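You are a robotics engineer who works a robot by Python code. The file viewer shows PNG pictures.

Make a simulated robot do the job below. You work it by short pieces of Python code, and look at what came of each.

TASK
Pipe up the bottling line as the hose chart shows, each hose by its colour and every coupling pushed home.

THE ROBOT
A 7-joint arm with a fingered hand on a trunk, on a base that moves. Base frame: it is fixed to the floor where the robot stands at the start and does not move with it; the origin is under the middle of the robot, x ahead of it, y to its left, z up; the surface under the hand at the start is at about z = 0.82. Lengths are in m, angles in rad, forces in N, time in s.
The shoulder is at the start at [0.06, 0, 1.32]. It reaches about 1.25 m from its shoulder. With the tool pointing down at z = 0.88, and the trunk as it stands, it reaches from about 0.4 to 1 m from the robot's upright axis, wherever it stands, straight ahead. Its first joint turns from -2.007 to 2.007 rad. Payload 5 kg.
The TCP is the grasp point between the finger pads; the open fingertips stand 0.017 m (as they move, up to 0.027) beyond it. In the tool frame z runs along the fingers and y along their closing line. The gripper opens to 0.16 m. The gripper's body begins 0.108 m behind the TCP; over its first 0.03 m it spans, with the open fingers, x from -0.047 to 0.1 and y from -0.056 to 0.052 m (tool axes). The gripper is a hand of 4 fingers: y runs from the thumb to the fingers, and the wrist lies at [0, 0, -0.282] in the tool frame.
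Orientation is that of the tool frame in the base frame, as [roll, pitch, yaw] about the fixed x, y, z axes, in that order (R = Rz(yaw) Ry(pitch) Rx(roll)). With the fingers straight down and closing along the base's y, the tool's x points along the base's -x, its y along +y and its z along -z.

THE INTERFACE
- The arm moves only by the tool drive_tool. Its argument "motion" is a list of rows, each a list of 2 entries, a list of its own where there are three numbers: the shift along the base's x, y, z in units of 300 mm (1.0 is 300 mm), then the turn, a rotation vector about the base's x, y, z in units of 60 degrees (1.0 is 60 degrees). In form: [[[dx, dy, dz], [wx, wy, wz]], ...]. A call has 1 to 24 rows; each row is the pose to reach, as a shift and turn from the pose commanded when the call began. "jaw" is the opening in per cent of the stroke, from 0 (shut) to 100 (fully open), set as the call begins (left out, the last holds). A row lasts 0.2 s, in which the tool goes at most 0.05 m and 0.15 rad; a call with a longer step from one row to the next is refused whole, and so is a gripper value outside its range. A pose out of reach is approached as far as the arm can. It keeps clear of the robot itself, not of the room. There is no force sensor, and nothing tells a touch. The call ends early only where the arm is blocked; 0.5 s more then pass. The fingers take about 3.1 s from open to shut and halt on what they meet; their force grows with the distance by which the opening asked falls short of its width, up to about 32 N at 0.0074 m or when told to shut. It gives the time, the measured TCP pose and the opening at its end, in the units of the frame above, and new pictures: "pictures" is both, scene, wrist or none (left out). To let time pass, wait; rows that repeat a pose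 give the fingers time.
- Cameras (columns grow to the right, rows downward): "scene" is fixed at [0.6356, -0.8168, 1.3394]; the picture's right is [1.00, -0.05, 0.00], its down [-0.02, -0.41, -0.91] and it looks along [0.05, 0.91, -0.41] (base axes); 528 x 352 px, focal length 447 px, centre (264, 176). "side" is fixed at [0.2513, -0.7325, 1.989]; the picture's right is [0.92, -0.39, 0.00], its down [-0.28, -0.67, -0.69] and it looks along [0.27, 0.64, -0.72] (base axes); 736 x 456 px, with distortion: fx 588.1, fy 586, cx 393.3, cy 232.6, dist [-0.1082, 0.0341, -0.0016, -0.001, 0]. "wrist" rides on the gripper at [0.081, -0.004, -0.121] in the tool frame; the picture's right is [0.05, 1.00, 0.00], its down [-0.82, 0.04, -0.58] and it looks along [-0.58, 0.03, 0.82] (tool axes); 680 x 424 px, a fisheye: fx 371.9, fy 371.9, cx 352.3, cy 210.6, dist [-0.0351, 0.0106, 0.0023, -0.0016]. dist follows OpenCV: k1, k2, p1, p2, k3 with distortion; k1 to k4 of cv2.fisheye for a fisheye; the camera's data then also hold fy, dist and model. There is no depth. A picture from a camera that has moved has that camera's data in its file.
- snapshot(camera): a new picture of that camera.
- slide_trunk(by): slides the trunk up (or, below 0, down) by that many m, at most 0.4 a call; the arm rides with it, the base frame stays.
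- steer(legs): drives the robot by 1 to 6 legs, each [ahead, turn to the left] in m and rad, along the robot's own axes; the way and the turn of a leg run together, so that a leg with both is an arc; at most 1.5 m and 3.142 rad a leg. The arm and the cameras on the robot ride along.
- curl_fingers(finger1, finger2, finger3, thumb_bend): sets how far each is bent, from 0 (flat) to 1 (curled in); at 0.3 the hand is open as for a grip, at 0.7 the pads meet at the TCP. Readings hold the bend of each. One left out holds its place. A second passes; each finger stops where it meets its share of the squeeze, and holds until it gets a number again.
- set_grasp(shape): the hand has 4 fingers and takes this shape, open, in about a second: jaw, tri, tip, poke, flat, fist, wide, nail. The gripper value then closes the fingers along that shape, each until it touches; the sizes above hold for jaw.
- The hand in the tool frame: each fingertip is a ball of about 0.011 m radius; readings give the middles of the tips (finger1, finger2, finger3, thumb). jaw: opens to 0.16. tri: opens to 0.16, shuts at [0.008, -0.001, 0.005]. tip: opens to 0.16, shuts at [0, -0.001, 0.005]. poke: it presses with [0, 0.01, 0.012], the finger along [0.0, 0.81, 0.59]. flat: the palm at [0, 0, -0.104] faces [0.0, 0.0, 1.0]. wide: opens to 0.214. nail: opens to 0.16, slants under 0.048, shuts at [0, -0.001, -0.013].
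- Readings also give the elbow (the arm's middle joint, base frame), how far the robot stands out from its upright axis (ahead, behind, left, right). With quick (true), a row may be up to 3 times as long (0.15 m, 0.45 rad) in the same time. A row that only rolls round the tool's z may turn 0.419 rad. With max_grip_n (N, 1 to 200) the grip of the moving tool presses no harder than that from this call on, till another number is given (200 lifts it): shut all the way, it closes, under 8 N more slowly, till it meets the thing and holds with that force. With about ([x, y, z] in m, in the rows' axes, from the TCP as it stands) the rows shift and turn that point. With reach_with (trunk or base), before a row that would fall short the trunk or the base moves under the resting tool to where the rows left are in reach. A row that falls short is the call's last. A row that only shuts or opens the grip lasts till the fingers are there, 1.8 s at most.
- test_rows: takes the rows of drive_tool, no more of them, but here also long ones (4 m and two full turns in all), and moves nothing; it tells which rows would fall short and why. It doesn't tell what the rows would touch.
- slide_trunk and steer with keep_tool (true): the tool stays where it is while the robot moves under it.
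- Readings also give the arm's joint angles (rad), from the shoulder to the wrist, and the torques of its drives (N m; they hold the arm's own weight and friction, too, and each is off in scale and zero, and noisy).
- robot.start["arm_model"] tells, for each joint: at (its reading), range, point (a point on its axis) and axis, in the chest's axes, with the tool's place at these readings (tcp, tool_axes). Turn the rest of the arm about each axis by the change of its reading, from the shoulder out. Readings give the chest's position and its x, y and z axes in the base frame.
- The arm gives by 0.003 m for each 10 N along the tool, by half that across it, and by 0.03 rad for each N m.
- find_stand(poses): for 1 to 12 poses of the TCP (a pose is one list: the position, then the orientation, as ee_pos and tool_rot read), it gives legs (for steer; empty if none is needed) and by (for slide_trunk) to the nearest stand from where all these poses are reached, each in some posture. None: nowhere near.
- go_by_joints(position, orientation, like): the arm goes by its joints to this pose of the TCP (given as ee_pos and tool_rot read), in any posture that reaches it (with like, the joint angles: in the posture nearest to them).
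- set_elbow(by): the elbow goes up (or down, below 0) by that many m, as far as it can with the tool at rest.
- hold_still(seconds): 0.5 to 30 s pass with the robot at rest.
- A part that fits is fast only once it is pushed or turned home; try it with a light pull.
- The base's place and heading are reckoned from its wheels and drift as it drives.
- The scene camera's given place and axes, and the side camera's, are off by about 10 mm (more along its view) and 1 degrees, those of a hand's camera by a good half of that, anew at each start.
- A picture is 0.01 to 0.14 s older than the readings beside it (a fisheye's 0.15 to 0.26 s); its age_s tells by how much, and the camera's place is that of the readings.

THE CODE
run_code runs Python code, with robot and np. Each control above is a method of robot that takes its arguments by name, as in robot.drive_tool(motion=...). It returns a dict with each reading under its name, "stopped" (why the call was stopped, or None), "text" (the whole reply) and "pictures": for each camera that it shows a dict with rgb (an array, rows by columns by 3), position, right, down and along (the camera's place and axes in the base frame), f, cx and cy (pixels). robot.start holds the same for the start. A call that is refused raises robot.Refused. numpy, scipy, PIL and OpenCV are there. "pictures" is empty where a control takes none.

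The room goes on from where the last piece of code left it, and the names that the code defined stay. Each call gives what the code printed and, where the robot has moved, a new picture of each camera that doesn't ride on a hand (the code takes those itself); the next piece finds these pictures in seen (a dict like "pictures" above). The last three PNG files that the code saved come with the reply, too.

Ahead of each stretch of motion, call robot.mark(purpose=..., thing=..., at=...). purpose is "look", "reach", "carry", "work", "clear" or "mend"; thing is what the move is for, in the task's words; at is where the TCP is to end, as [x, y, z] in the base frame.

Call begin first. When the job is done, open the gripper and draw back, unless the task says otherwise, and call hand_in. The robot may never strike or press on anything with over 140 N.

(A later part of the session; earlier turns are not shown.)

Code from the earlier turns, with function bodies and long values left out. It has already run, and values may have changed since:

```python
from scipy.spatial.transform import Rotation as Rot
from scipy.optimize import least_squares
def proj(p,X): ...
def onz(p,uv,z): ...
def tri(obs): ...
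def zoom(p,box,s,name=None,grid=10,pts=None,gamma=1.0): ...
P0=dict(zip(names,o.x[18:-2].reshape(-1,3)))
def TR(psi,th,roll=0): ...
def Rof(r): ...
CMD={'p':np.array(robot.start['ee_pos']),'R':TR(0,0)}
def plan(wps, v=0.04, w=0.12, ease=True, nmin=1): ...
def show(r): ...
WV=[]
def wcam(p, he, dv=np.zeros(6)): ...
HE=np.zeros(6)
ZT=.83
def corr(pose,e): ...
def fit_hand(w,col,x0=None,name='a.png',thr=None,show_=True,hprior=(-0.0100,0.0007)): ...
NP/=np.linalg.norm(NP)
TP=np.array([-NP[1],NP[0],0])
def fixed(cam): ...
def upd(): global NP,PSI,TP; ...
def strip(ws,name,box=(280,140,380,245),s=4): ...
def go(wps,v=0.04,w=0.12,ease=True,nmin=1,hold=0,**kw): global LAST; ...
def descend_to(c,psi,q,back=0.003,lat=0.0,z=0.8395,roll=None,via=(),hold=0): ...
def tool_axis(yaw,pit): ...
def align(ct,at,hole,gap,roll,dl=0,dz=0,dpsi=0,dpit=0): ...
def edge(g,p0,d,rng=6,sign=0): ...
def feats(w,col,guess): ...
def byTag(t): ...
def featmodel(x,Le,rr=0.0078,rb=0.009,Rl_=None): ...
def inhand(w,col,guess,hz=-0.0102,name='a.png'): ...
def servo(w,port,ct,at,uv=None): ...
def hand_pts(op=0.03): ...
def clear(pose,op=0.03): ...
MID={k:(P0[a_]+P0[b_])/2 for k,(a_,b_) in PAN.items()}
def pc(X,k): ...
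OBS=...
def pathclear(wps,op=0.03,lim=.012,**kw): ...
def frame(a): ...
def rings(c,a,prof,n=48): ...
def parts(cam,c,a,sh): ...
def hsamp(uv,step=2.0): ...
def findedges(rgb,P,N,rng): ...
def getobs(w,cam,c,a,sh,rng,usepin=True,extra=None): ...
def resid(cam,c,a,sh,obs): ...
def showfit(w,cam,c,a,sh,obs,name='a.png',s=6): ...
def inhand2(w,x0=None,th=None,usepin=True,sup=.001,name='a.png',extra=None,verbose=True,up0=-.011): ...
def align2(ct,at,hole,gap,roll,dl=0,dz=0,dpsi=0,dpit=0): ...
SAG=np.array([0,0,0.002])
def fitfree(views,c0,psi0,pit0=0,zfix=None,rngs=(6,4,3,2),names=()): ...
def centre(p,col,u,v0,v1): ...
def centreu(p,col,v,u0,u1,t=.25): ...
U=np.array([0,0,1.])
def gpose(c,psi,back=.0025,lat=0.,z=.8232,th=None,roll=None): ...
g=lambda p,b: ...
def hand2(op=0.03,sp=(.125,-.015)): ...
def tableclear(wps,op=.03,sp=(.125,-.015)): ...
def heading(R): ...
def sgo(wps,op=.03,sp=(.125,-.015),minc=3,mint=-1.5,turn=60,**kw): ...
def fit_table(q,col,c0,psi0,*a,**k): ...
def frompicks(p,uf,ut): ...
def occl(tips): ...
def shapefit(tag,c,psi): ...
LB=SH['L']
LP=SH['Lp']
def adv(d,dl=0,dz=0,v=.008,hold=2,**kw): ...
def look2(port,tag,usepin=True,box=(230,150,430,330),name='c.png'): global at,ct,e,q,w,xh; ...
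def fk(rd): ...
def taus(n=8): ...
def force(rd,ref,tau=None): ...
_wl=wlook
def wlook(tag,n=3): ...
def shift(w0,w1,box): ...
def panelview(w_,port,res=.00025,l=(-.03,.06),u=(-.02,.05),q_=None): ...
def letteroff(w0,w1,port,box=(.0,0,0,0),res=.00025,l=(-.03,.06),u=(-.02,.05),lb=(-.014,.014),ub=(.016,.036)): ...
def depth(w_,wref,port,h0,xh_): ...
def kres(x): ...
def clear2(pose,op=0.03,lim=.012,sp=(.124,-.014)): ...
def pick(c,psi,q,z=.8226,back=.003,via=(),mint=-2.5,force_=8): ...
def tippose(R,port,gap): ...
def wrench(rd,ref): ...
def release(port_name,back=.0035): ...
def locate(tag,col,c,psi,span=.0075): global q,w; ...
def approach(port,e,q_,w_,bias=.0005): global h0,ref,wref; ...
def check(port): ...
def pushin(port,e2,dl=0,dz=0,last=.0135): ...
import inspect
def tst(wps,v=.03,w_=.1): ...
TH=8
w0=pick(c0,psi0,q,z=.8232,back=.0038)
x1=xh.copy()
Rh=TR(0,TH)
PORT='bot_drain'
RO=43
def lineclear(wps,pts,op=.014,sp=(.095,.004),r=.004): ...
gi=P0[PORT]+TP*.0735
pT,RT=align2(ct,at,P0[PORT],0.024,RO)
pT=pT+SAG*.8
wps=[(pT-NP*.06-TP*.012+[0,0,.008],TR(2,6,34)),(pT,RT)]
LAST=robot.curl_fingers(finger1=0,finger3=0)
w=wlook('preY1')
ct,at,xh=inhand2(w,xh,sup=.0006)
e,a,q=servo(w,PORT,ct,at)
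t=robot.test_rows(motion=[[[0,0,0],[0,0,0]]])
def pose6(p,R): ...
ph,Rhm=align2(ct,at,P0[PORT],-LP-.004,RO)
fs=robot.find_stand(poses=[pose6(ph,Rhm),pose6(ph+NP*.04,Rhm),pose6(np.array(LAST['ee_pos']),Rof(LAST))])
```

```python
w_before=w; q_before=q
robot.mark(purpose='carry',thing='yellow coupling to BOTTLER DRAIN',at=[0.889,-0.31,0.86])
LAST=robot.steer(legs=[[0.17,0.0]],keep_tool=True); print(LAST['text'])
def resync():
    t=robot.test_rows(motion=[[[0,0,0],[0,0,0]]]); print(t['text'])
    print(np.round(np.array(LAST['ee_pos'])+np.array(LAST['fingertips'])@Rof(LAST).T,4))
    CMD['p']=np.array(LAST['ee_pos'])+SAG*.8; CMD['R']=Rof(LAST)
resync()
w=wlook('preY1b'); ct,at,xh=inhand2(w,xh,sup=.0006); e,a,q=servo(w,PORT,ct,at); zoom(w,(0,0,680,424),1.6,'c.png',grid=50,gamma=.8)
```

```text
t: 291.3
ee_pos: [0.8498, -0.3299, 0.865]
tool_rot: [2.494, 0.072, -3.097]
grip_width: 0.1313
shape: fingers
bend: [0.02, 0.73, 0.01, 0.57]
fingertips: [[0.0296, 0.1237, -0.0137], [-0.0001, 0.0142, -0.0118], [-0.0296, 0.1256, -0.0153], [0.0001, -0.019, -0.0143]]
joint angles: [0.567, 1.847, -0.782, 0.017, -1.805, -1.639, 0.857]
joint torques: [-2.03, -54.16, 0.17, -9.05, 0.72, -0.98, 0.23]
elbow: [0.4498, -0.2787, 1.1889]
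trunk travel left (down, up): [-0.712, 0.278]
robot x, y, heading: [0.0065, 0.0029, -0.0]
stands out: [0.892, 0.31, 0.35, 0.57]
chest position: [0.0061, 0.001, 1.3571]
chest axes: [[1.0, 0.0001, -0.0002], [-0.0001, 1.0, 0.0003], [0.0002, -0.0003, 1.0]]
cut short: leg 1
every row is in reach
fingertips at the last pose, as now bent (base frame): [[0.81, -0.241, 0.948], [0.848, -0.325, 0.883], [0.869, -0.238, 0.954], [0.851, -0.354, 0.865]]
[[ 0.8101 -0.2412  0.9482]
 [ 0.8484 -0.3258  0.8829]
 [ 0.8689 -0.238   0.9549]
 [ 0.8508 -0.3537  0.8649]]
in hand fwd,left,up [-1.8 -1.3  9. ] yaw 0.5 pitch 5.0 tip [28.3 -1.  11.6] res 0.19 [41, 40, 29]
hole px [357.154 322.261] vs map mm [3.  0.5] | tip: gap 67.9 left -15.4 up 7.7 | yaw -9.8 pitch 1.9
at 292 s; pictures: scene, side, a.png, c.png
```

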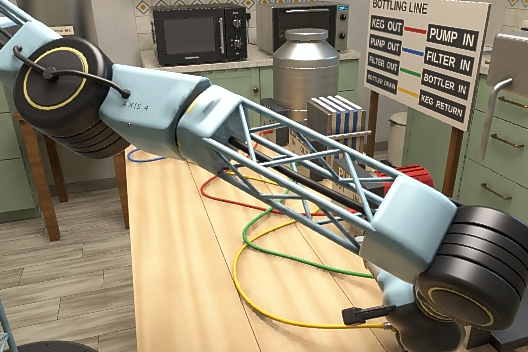

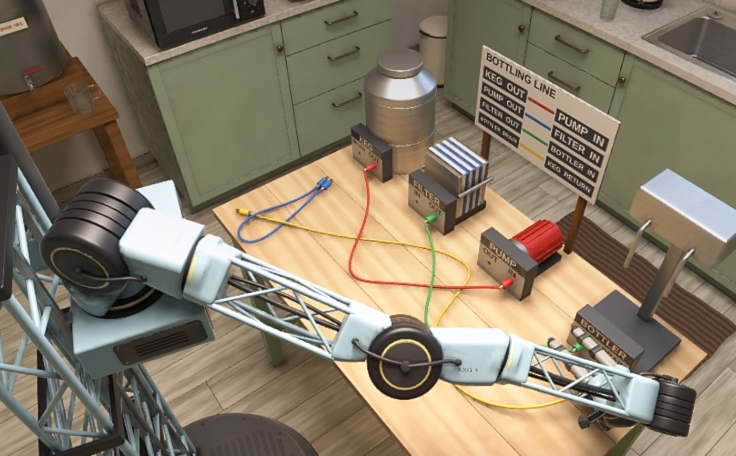

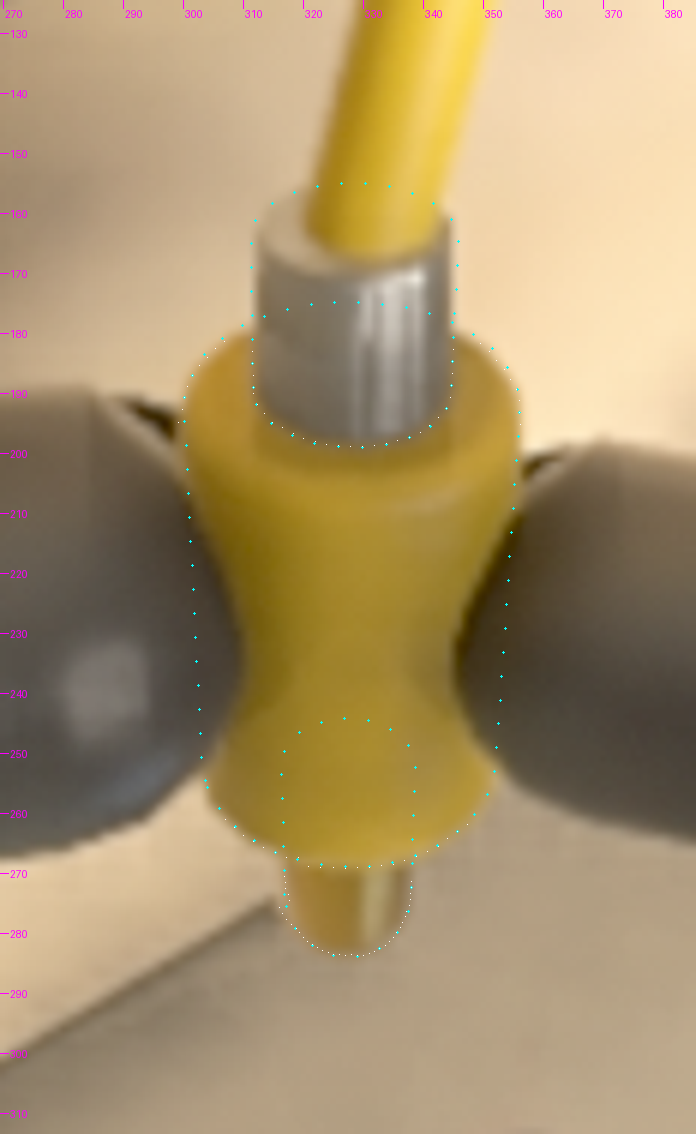

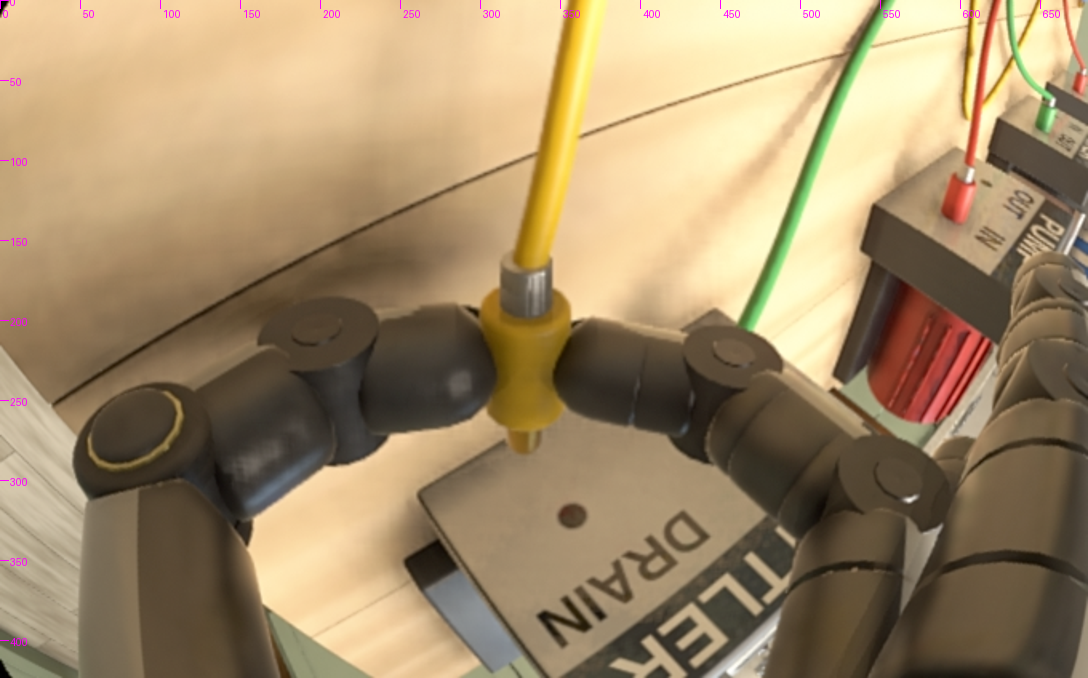

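```python
AM=robot.start['arm_model']
def fkq(qq,chest=None):
    T=np.eye(4); pts=[]
    for i in range(7):
        p=np.array(AM['point'][i]); a=np.array(AM['axis'][i]); R=Rot.from_rotvec(a*(qq[i]-AM['at'][i])).as_matrix()
        pts.append(T[:3,:3]@p+T[:3,3]); M=np.eye(4); M[:3,:3]=R; M[:3,3]=p-R@p; T=T@M
    c=np.array(LAST['chest position'] if chest is None else chest)
    return T[:3,:3]@np.array(AM['tcp'])+T[:3,3]+c, T[:3,:3]@np.array(AM['tool_axes']).T, np.array(pts)+c
qq=np.array(LAST['joint angles'])
for q4 in (0.02,.1,.15,.2,.25,.3,.4,.5,.6,.8):
    k=qq.copy(); k[3]=q4; p,R,pts=fkq(k); print(q4,round(np.linalg.norm(pts[5]-pts[1]),4))
for d in ([-.03,.01,.01],[-.06,.02,.02],[-.02,0,.03]):
    print(d,tst([(CMD['p']+d,CMD['R'])],v=.01))
print(tst([(CMD['p']+[0,0,.01],TR(5,5,25))],v=.01,w_=.05))
```

```text
0.02 0.9608
0.1 0.9631
0.15 0.9638
0.2 0.9639
0.25 0.9633
0.3 0.9622
0.4 0.9581
0.5 0.9516
0.6 0.9427
0.8 0.918
[-0.03, 0.01, 0.01] would fall short: row 1, 2, 3, 4 (row 1: joint 4 at its end (1 is at the shoulder); short by 0.008 m and 0.0 rad; another posture of the arm reaches the last pose; with r
[-0.06, 0.02, 0.02] would fall short: row 1, 2, 3, 4, 5, 6, 7 (row 1: joint 4 at its end (1 is at the shoulder); short by 0.009 m and 0.0 rad; another posture of the arm reaches the last pos
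[-0.02, 0, 0.03] would fall short: row 1, 2, 3, 4 (row 1: joint 4 at its end (1 is at the shoulder); short by 0.008 m and 0.0 rad; another posture of the arm reaches the last pose; with r
would fall short: row 2, 3, 4, 5 (row 2: joint 4 at its end (1 is at the shoulder); short by 0.004 m and 0.07 rad; another posture of the arm reaches the last pose; with
at 292 s; pictures: scene, side
```

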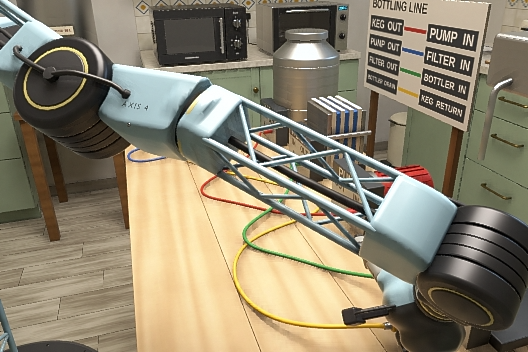

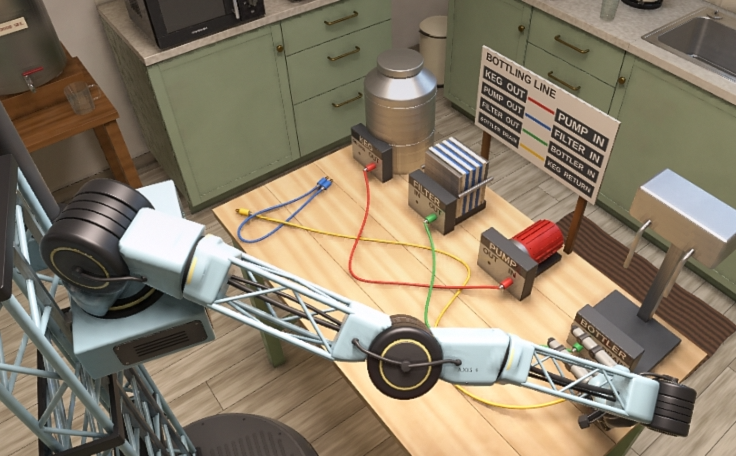

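```python
def ikq(p,R,q0,wt=.02):
    p0,R0_,_=fkq(np.array(LAST['joint angles'])); dp=np.array(LAST['ee_pos'])-p0; dR=Rof(LAST)@R0_.T
    def f(k):
        a,b,_=fkq(k); return np.r_[(a+dp-p)*10,Rot.from_matrix(dR@b@R.T).as_rotvec()*2,(k-q0)*wt*.1]
    return least_squares(f,q0).x
pg=np.array(LAST['ee_pos'])+[-.025,0.0,.025]; Rg=Rof(LAST)
q0=qq.copy(); q0[3]=.65; q0[1]-=.22; q0[0]-=.2
qg=ikq(pg,Rg,q0); print(np.round(qq,3),np.round(qg,3))
P_,N_=hand2(.014,(.125,-.015))
for t_ in np.linspace(0,1,6):
    p,R,pts=fkq(qq+(qg-qq)*t_); X=p+P_[:,:3]@R.T; print(np.round(p,4),'lowest',round((X[:,2]-P_[:,3]).min()-ZT,4),clear2((p,R),.014,.03),np.round(pts[3],3))
```

```text
[ 0.567  1.847 -0.782  0.017 -1.805 -1.639  0.857] [ 0.354  1.602 -0.773  0.681 -1.803 -1.586  0.518]
[ 0.8497 -0.3289  0.8655] lowest 0.0193 {} [ 0.448 -0.278  1.191]
[ 0.8505 -0.3348  0.8677] lowest 0.0217 {} [ 0.466 -0.265  1.215]
[ 0.8484 -0.338   0.8715] lowest 0.0256 {} [ 0.482 -0.251  1.238]
[ 0.8435 -0.3381  0.8767] lowest 0.0308 {} [ 0.498 -0.235  1.262]
[ 0.8356 -0.3351  0.8831] lowest 0.0371 {} [ 0.511 -0.218  1.286]
[ 0.8247 -0.3289  0.8905] lowest 0.0443 {} [ 0.523 -0.2    1.31 ]
at 292 s; pictures: none, as the robot has not moved
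```

```python
robot.mark(purpose='mend',thing='stretched arm, holding the yellow coupling',at=[float(k) for k in pg])
LAST=robot.go_by_joints(position=[float(k) for k in pg],orientation=[float(k) for k in Rot.from_matrix(Rg).as_euler('xyz')],like=[float(k) for k in qg]); print(LAST['text'])
CMD['p']=pg.copy(); CMD['R']=Rg.copy()
w=wlook('bent'); ct,at,xh=inhand2(w,xh,sup=.0006)
```

```text
t: 293.9
ee_pos: [0.825, -0.3291, 0.8903]
tool_rot: [2.498, 0.072, -3.103]
grip_width: 0.1312
shape: fingers
bend: [0.02, 0.73, 0.01, 0.57]
fingertips: [[0.0296, 0.1237, -0.0137], [0.0008, 0.0136, -0.012], [-0.0296, 0.1256, -0.0153], [0.0001, -0.019, -0.0143]]
joint angles: [0.347, 1.602, -0.784, 0.691, -1.791, -1.585, 0.517]
joint torques: [-0.61, -53.13, -8.84, -7.99, 0.4, -1.36, 0.25]
elbow: [0.52, -0.1978, 1.3101]
trunk travel left (down, up): [-0.712, 0.278]
robot x, y, heading: [0.0065, 0.0029, -0.0]
stands out: [0.866, 0.31, 0.35, 0.567]
chest position: [0.0059, 0.0012, 1.3574]
chest axes: [[1.0, 0.0001, -0.0001], [-0.0001, 1.0, 0.0001], [0.0001, -0.0001, 1.0]]
in hand fwd,left,up [-1.3 -1.3  8.6] yaw 0.6 pitch 5.8 tip [28.7 -1.  11.6] res 0.18 [41, 41, 28]
at 294 s; pictures: scene, side, a.png
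```

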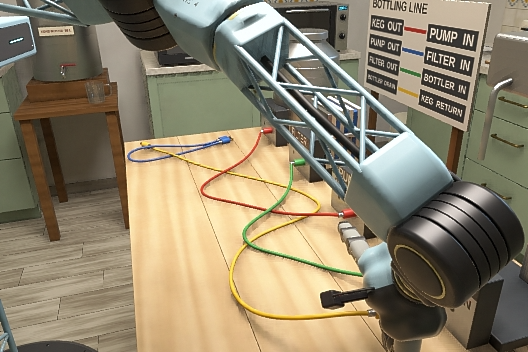

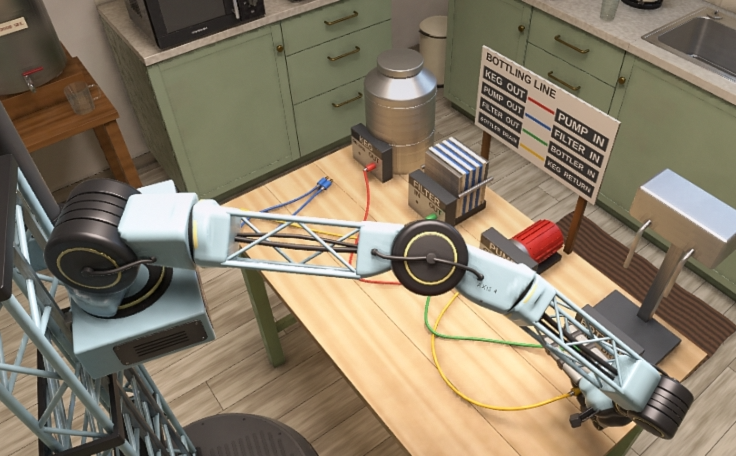

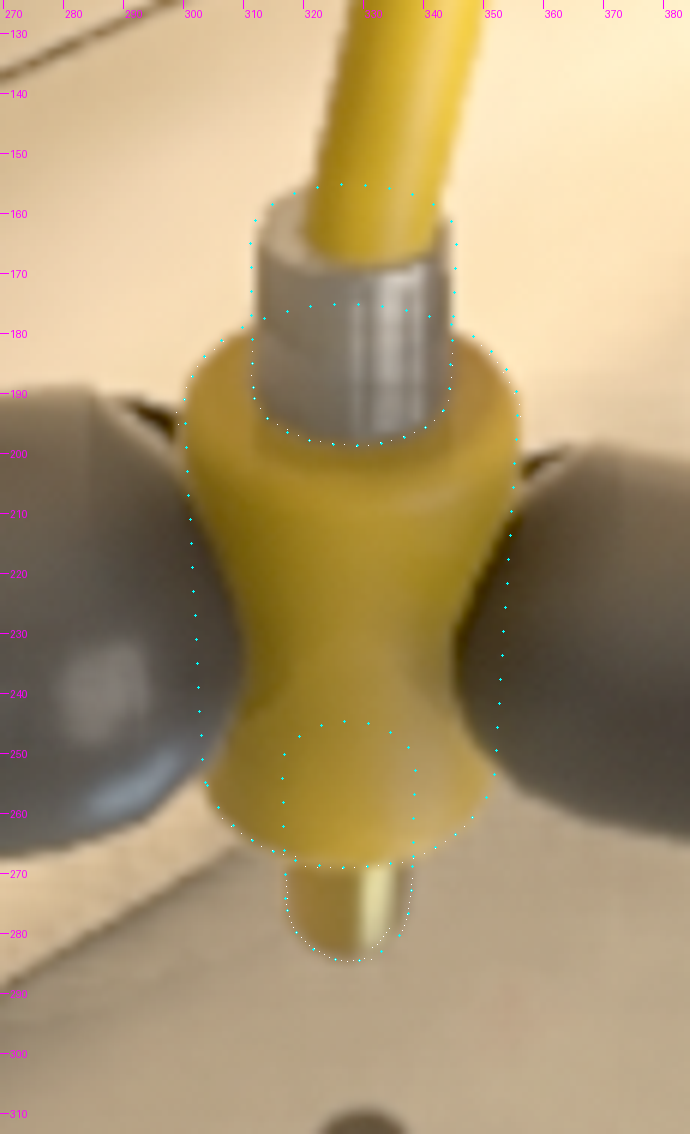

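```python
robot.mark(purpose='carry',thing='yellow coupling to BOTTLER DRAIN',at=[0.889,-0.31,0.86])
w_before=w
LAST=robot.steer(legs=[[0.175,0.0]],keep_tool=True); print(LAST['text'])
resync()
xh[2]=.0098
w=wlook('preY1b'); ct,at,xh=inhand2(w,xh,sup=.0003); e,a,q=servo(w,PORT,ct,at); zoom(w,(0,0,680,424),1.6,'c.png',grid=50,gamma=.8)
print('before:'); _=servo(w_before,PORT,ct,at)
```

```text
t: 298.0
ee_pos: [0.823, -0.3303, 0.8893]
tool_rot: [2.498, 0.07, -3.103]
grip_width: 0.1312
shape: fingers
bend: [0.02, 0.73, 0.01, 0.57]
fingertips: [[0.0296, 0.1237, -0.0137], [0.0008, 0.0136, -0.012], [-0.0296, 0.1256, -0.0153], [0.0001, -0.019, -0.0143]]
joint angles: [0.237, 1.429, -0.808, 1.367, -1.813, -1.511, 0.045]
joint torques: [-1.4, -48.34, -14.14, -4.14, -0.01, -1.74, 0.19]
elbow: [0.7178, -0.1466, 1.3994]
trunk travel left (down, up): [-0.712, 0.278]
robot x, y, heading: [0.181, -0.0016, 0.001]
stands out: [0.692, 0.31, 0.35, 0.557]
chest position: [0.1807, 0.0005, 1.3573]
chest axes: [[1.0, -0.0008, -0.0004], [0.0008, 1.0, 0.0002], [0.0004, -0.0002, 1.0]]
every row is in reach
fingertips at the last pose, as now bent (base frame): [[0.783, -0.24, 0.973], [0.822, -0.325, 0.908], [0.843, -0.238, 0.979], [0.824, -0.353, 0.89]]
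[[ 0.784  -0.241   0.9722]
 [ 0.8208 -0.3267  0.907 ]
 [ 0.8429 -0.2382  0.9788]
 [ 0.8238 -0.3541  0.8893]]
in hand fwd,left,up [-2.1 -1.3  9.3] yaw 0.5 pitch 5.3 tip [27.9 -1.1 12.1] res 0.11 [41, 40, 29]
hole px [328.3534 316.739 ] vs map mm [ 2.8 -1.6] | tip: gap 94.4 left -9.2 up 34.7 | yaw -10.2 pitch 2.2
before:
hole px [329.7278 316.3087] vs map mm [4.1 0.2] | tip: gap 92.1 left -9.7 up 33.2 | yaw -10.2 pitch 2.2
at 298 s; pictures: scene, side, a.png, c.png
```

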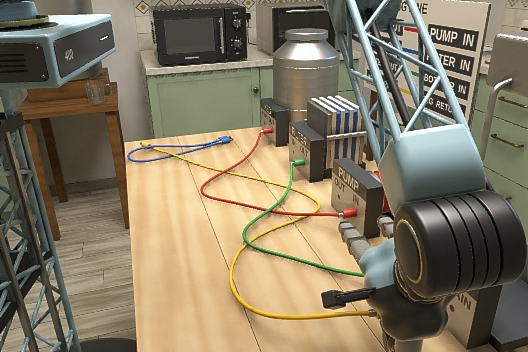

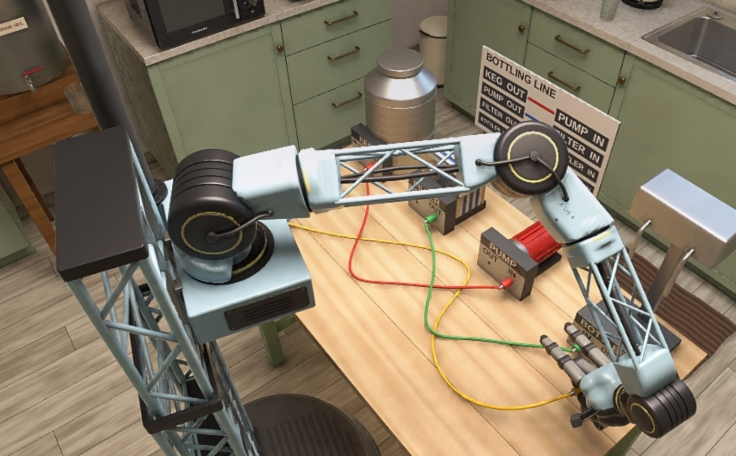

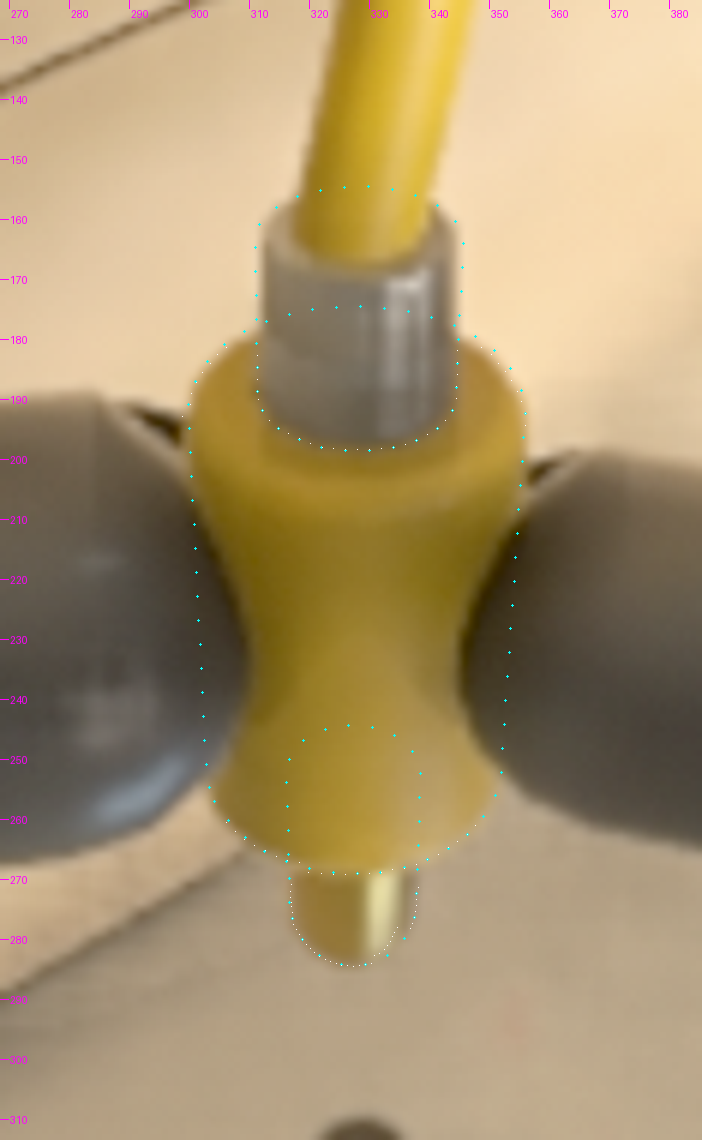

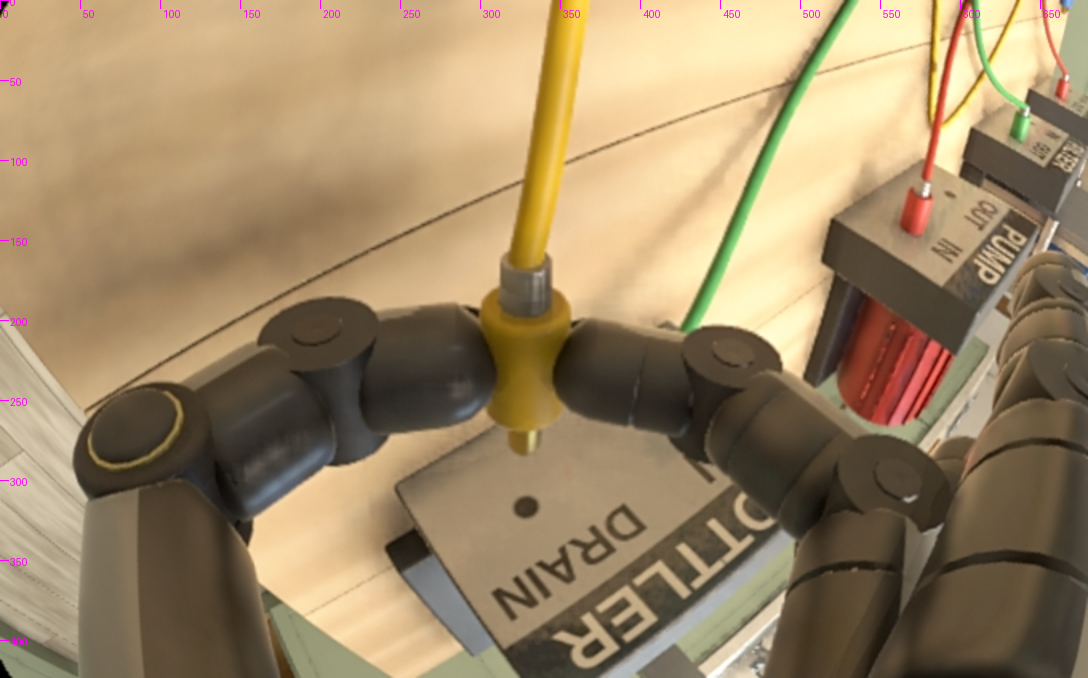

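```python
_sgo=sgo
def sgo(wps,**kw):
    r=tst(wps); assert 'fall short' not in r, r
    return _sgo(wps,**kw)
CMD['p']=np.array([0.8230,-0.329,0.8904])
pT,RT=align2(ct,at,P0[PORT],0.024,RO,dl=.002); pT=pT+SAG*.8
print(tst([(pT,RT),(pT+NP*.045,RT)]),lineclear([(pT,RT),(pT+NP*.04,RT)],[gi,gi-NP*.04,(0.62,-0.06,.835)],r=.009,sp=(.125,-.015)))
sgo([(pT,RT)],op=.014,v=.018,w=.06,hold=2)
xh[2]=.0098
w=wlook('preY1c'); ct,at,xh=inhand2(w,xh,sup=.0003); e,a,q=servo(w,PORT,ct,at); zoom(w,(0,0,680,424),1.6,'c.png',grid=50,gamma=.8)
```

```text
every row is in reach {}
t 299.7 stopped None pos [0.8893, -0.3084, 0.8596] err mm [ 1.   0.9 -0.6] rot err [0.0042 0.0002 0.0049]
  bend [0.02, 0.73, 0.01, 0.58] tips [[0.0296, 0.1237, -0.0137], [0.0008, 0.0136, -0.012], [-0.0296, 0.1256, -0.0153], [0.0001, -0.019, -0.0143]]
  q [0.305, 1.588, -0.771, 0.93, -1.895, -1.672, 0.213] tau [-1.07, -51.15, -10.65, -5.25, 0.39, -1.44, 0.19] elbow [0.7052, -0.1774, 1.3191]
in hand fwd,left,up [-2.4 -1.3  9.5] yaw 0.1 pitch 5.5 tip [27.6 -1.3 12.4] res 0.20 [42, 40, 29]
hole px [328.403  308.4774] vs map mm [ 4.5 -1.5] | tip: gap 23.5 left -3.1 up 2.5 | yaw -0.2 pitch -0.2
at 300 s; pictures: scene, side, a.png, c.png
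```

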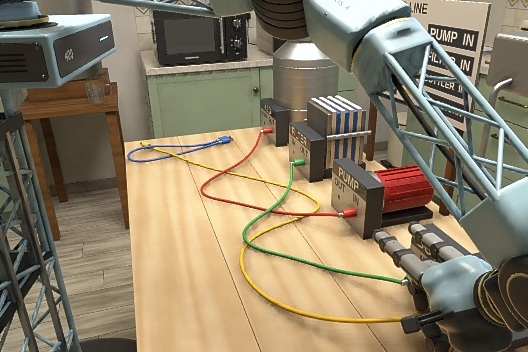

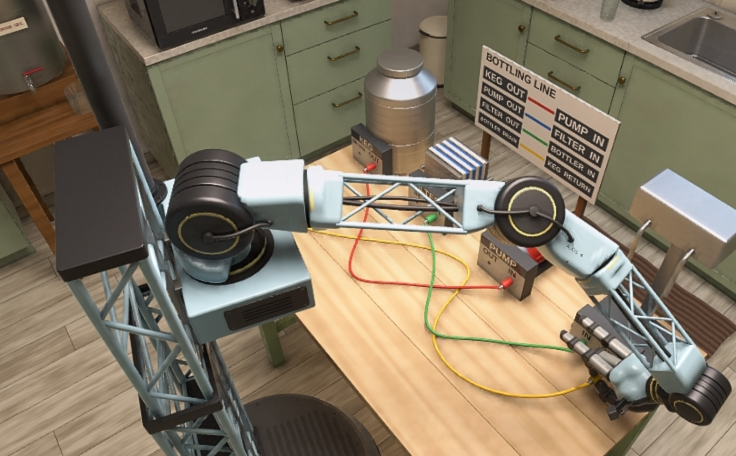

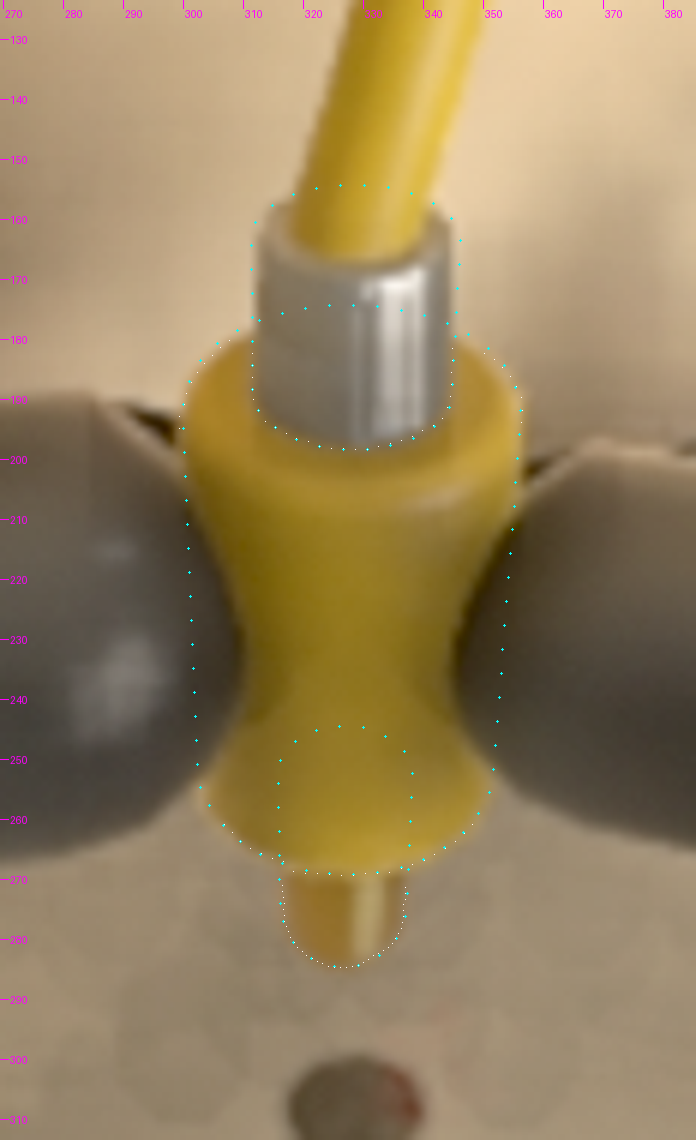

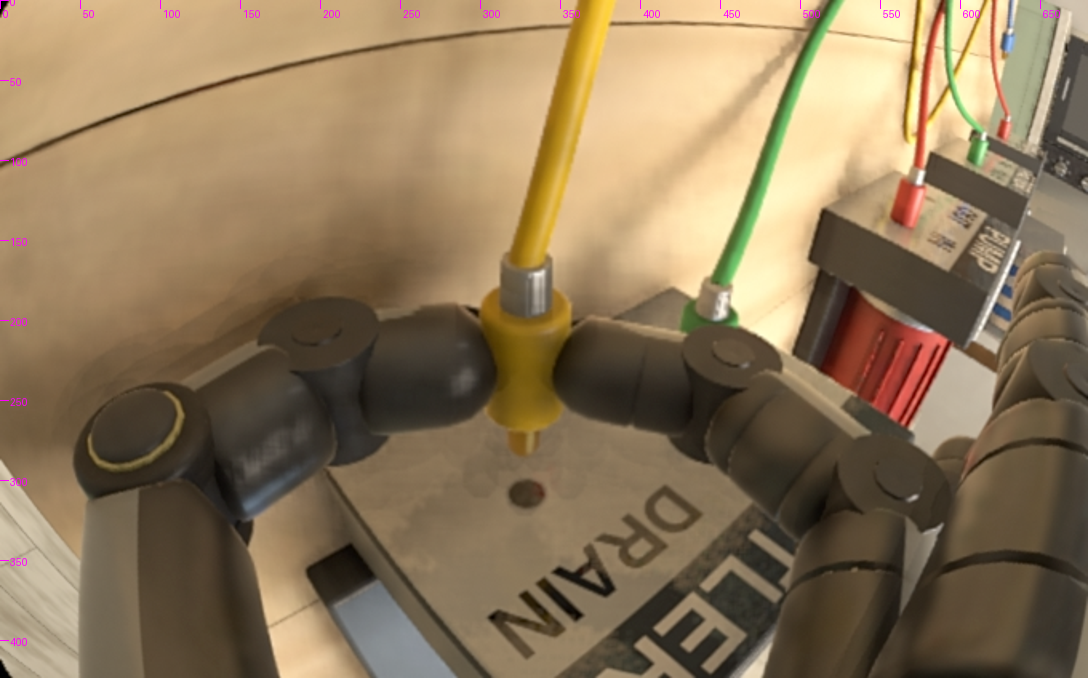

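```python
print({k:np.round(v,4) for k,v in P0.items()}); print(OBS); print({k:np.round(v,4) for k,v in MID.items()})
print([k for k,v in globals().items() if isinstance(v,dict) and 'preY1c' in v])
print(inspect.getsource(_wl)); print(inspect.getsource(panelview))
zoom(w,(360,150,490,230),8,'a.png',grid=10,gamma=.9)
zoom(w_before,(230,240,360,350),8,'b.png',grid=10,gamma=.9)
```

```text
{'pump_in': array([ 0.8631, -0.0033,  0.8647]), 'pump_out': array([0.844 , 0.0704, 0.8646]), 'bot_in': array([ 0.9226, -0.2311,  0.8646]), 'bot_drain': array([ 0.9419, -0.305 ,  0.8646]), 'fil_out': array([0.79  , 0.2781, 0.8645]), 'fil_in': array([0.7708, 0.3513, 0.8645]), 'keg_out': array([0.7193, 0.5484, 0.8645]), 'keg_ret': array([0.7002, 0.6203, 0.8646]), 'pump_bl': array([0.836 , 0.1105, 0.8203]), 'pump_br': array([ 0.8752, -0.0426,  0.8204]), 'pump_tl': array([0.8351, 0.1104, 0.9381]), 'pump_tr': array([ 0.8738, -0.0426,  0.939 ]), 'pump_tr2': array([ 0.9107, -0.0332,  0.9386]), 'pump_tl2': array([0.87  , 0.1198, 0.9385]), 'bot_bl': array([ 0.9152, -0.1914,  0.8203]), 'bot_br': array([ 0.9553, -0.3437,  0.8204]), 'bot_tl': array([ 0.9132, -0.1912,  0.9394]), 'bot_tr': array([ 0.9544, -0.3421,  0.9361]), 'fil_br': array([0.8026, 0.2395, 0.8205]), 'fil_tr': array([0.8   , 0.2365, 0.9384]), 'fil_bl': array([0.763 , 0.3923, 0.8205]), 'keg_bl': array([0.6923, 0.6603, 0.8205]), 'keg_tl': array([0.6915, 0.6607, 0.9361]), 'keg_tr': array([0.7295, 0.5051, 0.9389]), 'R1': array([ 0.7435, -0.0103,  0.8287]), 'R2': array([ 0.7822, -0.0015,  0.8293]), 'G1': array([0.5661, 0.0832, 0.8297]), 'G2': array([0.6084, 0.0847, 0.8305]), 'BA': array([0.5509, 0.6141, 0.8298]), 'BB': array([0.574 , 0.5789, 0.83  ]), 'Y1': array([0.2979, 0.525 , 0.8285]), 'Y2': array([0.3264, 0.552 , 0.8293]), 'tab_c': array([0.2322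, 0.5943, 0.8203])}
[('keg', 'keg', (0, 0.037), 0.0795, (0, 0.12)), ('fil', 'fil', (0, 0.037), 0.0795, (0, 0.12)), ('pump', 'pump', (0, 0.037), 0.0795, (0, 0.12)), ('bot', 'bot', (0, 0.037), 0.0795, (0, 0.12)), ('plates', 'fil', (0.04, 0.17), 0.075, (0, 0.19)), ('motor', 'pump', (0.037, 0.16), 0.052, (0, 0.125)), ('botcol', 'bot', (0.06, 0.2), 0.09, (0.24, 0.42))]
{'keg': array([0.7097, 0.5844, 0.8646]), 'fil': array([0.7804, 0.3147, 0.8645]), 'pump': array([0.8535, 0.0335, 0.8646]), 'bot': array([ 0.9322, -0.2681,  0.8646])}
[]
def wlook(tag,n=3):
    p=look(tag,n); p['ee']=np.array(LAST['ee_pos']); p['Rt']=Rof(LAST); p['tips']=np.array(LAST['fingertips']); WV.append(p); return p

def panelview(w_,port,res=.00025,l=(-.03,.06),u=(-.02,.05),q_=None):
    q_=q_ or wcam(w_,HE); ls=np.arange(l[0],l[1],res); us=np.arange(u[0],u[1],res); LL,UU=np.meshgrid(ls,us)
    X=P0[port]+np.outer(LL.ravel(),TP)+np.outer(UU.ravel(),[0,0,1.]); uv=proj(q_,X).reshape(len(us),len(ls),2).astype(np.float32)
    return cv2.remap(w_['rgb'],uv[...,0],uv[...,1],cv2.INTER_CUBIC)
at 300 s; pictures: a.png, b.png
```

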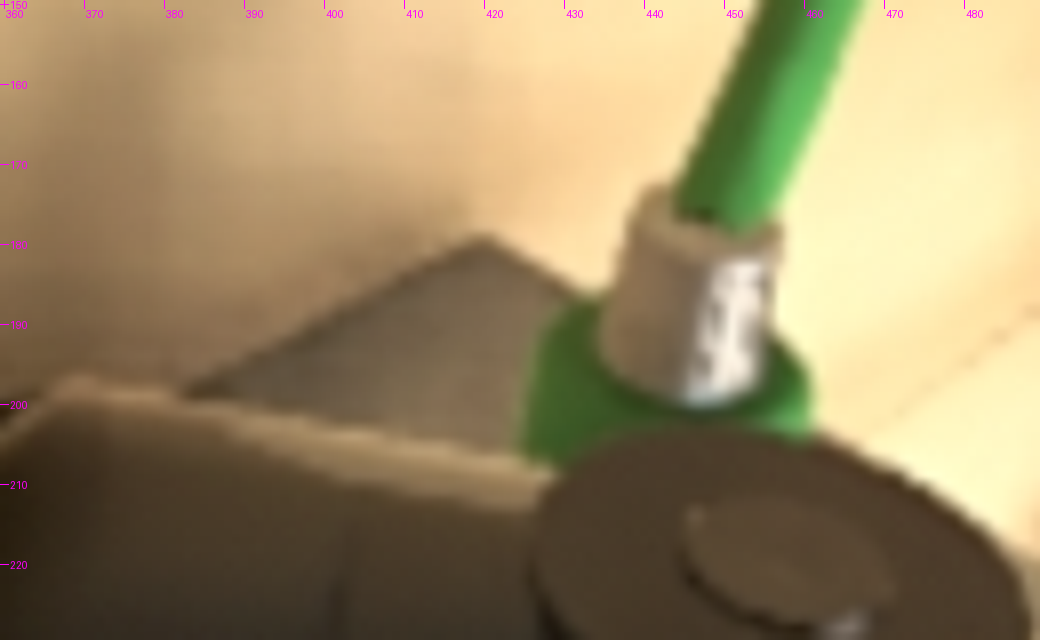

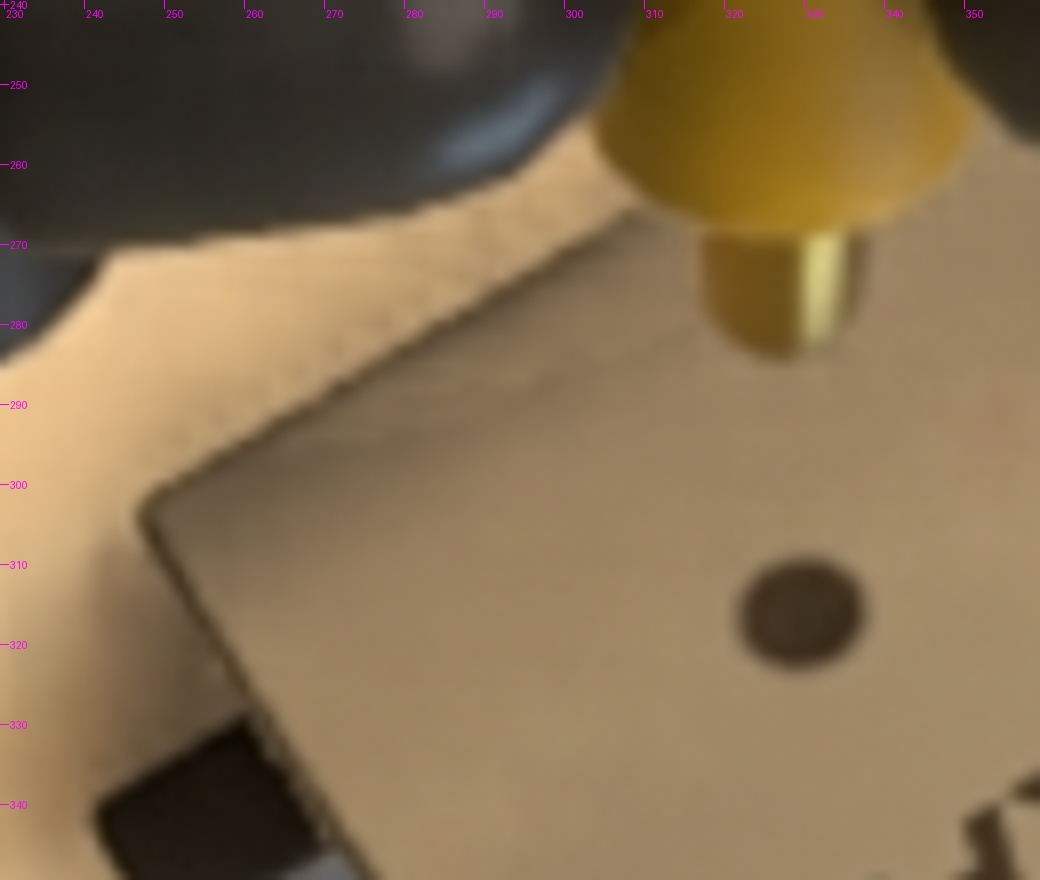

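```python
def panelfit(q_,M,pts,lines=()):
    def f(x):
        O=M+NP*x[0]+TP*x[1]+U*x[2]; r=[]
        for (n,t,z),uv in pts: r+=list(proj(q_,O+NP*n+TP*t+U*z)[0]-np.array(uv))
        for (A,B),uv in lines:
            L=proj(q_,np.linspace(O+NP*A[0]+TP*A[1]+U*A[2],O+NP*B[0]+TP*B[1]+U*B[2],200)); i=np.clip(np.linalg.norm(L-uv,axis=1).argmin(),0,198); d=L[i+1]-L[i]; d/=np.linalg.norm(d); k=np.array(uv)-L[i]; r.append(d[0]*k[1]-d[1]*k[0])
        return np.array(r)
    o=least_squares(f,np.zeros(3),x_scale=.001); print('panel offset mm (n,t,z)',np.round(o.x*1000,1),'res',np.round(o.fun,1)); return o.x
zb=-.0442; hw=.079; M=MID['bot']
bottom=((0,-hw,zb),(0,hw,zb)); rightE=((0,-hw,zb),(0,-hw,zb+.118))
panelfit(q,M,[((0,-.0382,0),(328.4,308.5)),((0,hw,zb),(420.2,178.3)),((-.0381,.0382,0),(448,177))],[(bottom,(390,195))])
qb=wcam(w_before,HE)
panelfit(qb,M,[((0,-.0382,0),(329.7,316.3)),((0,-hw,zb),(246.6,302.6))],[(bottom,(300,270)),(rightE,(275,349))])
for uv in [(420.2,178.3),(390,195)]: print((onz(q,np.array(uv),ZT)-M)@NP)
for uv in [(246.6,302.6),(300,270)]: print((onz(qb,np.array(uv),ZT)-M)@NP)
zoom(w,(180,270,480,424),3.6,'a.png',grid=10,gamma=.9)
# triangulate the hole over the earlier views
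print([ (i,p.get('tag')) for i,p in enumerate(WV[-8:])])
obs=[]
for p,uv in zip(WV[-5:],[(353.68,323.58),(357.15,322.26),(329.73,316.31),(328.35,316.74),(328.4,308.48)]): obs.append((wcam(p,HE),np.array(uv)))
X,rs=tri(obs); print(np.round([(X-P0[PORT])@NP,(X-P0[PORT])@TP,(X-P0[PORT])[2]],4),rs)
```

```text
panel offset mm (n,t,z) [-0.7  4.2 -1.1] res [ 0.2  0.  -0.1 -1.1  0.5  2.   1.8]
panel offset mm (n,t,z) [-1.2  3.5  1.2] res [-0.1  0.8 -0.4 -0.7 -0.2  0.5]
-0.0007722897736952329
-0.00018235286573502736
0.0015145902199582618
0.00025875060789060366
[(0, 'aboveY1'), (1, 'at'), (2, 'liftY1p'), (3, 'preY1'), (4, 'preY1b'), (5, 'bent'), (6, 'preY1b'), (7, 'preY1c')]
[-0.0054  0.0019  0.0022] [array([ 0.5, -1. ]), array([-0.2, -1.1]), array([-2.1,  0.2]), array([1.1, 1. ]), array([1.1, 0.9])]
at 300 s; pictures: a.png
```

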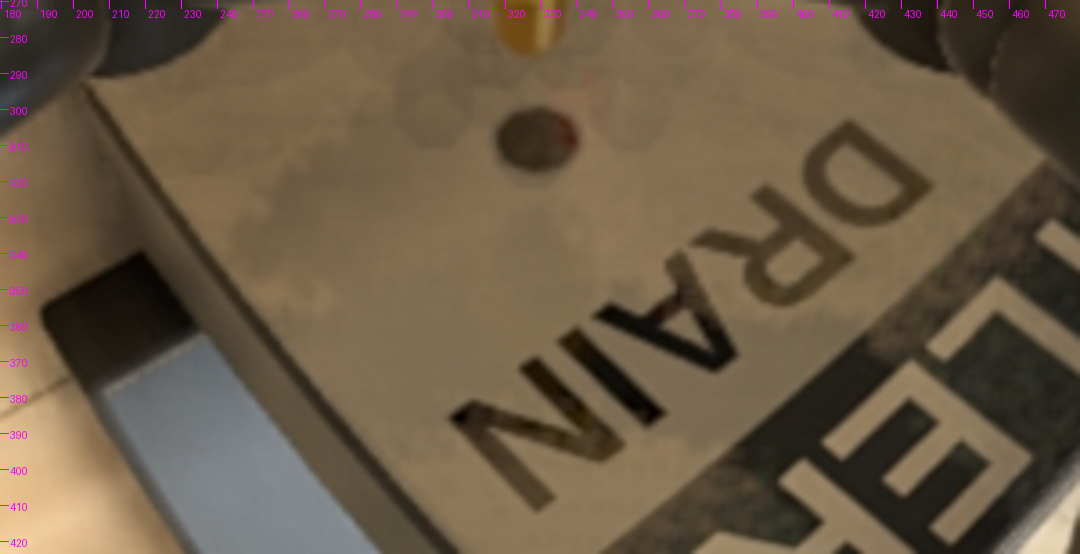

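```python
robot.mark(purpose='work',thing='push yellow coupling into BOTTLER DRAIN',at=[float(k) for k in CMD['p']+NP*.04])
e2=approach(PORT,e,q,w,bias=.0005)
```

```text
t 301.0 stopped None pos [0.9066, -0.3024, 0.8582] err mm [-0.8 -0.9  0.2] rot err [-0.0011  0.0011  0.0028]
  bend [0.02, 0.73, 0.01, 0.58] tips [[0.0296, 0.1237, -0.0137], [0.0008, 0.0136, -0.012], [-0.0296, 0.1256, -0.0153], [0.0001, -0.019, -0.0143]]
  q [0.311, 1.606, -0.764, 0.867, -1.885, -1.676, 0.264] tau [-1.77, -52.44, -9.09, -5.55, 0.57, -1.33, 0.2] elbow [0.7062, -0.1827, 1.3105]
in hand fwd,left,up [-2.7 -1.4  9.9] yaw -0.2 pitch 6.1 tip [27.3 -1.5 13.1] res 0.20 [42, 42, 29]
by map: gap 4.9 left 2.7 up -0.1
pin vs seen hole: gap 4.9 left -2.7 up 1.4 (match 0.88)
at 301 s; pictures: scene, side, c.png
```

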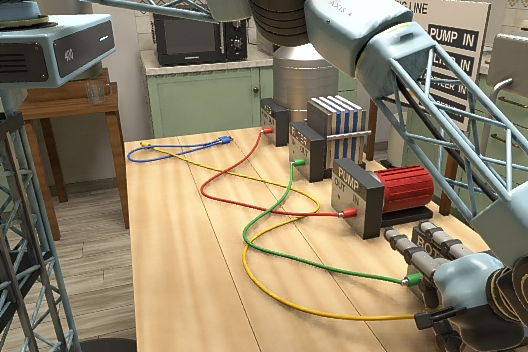

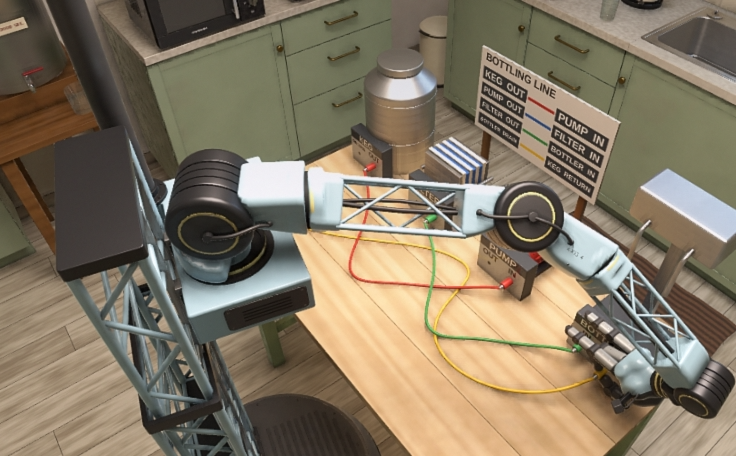

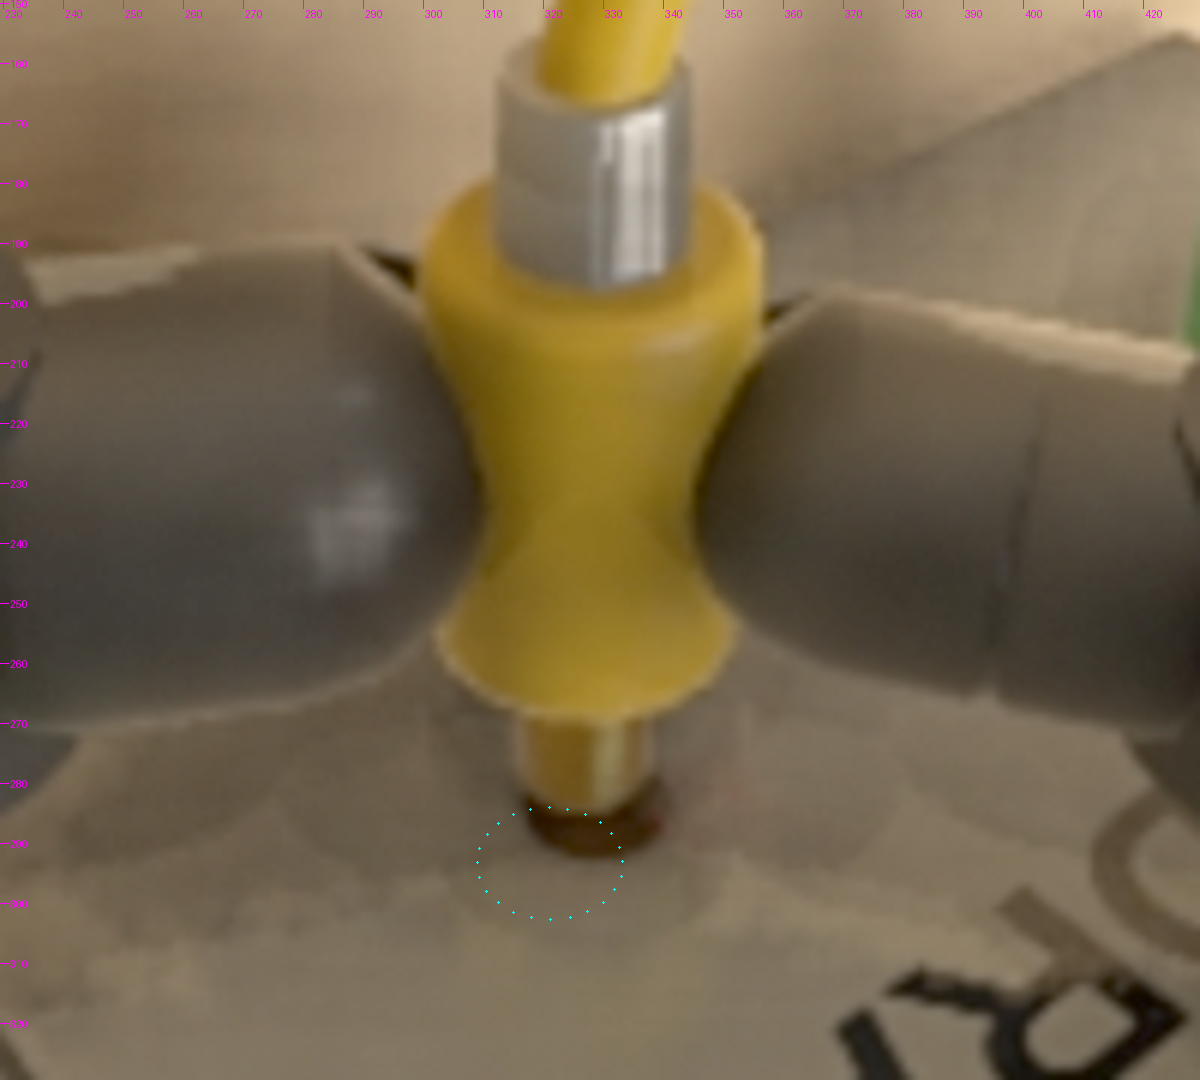

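```python
upr=np.cross(NP,CMD['R'][:,1]); upr/=np.linalg.norm(upr); print(upr@TP,upr[2])
go([(CMD['p']-e2+upr*.0004-NP*.003,CMD['R'])],v=.008,hold=2); ref=np.array(LAST['joint torques'])
xh[2]=.0098
e2=check(PORT)
```

```text
-0.6816976501658114 0.7316340025985745
t 301.7 stopped None pos [0.9064, -0.3005, 0.8577] err mm [-2.2 -1.9  0.8] rot err [ 0.0035 -0.001  -0.0021]
  bend [0.02, 0.73, 0.01, 0.58] tips [[0.0296, 0.1237, -0.0137], [0.0008, 0.0136, -0.012], [-0.0296, 0.1256, -0.0153], [0.0001, -0.019, -0.0143]]
  q [0.307, 1.606, -0.763, 0.873, -1.881, -1.67, 0.262] tau [-3.94, -52.09, -6.56, -7.63, 1.23, -1.28, 0.16] elbow [0.7058, -0.1775, 1.309]
in hand fwd,left,up [-3.  -1.4 10.3] yaw -0.5 pitch 9.1 tip [26.9 -1.7 15.1] res 0.20 [44, 47, 28]
by map: gap 4.8 left 3.2 up 0.9
pin vs seen hole: gap 4.8 left -3.0 up 2.3 (match 0.85)
at 302 s; pictures: scene, side, c.png
```

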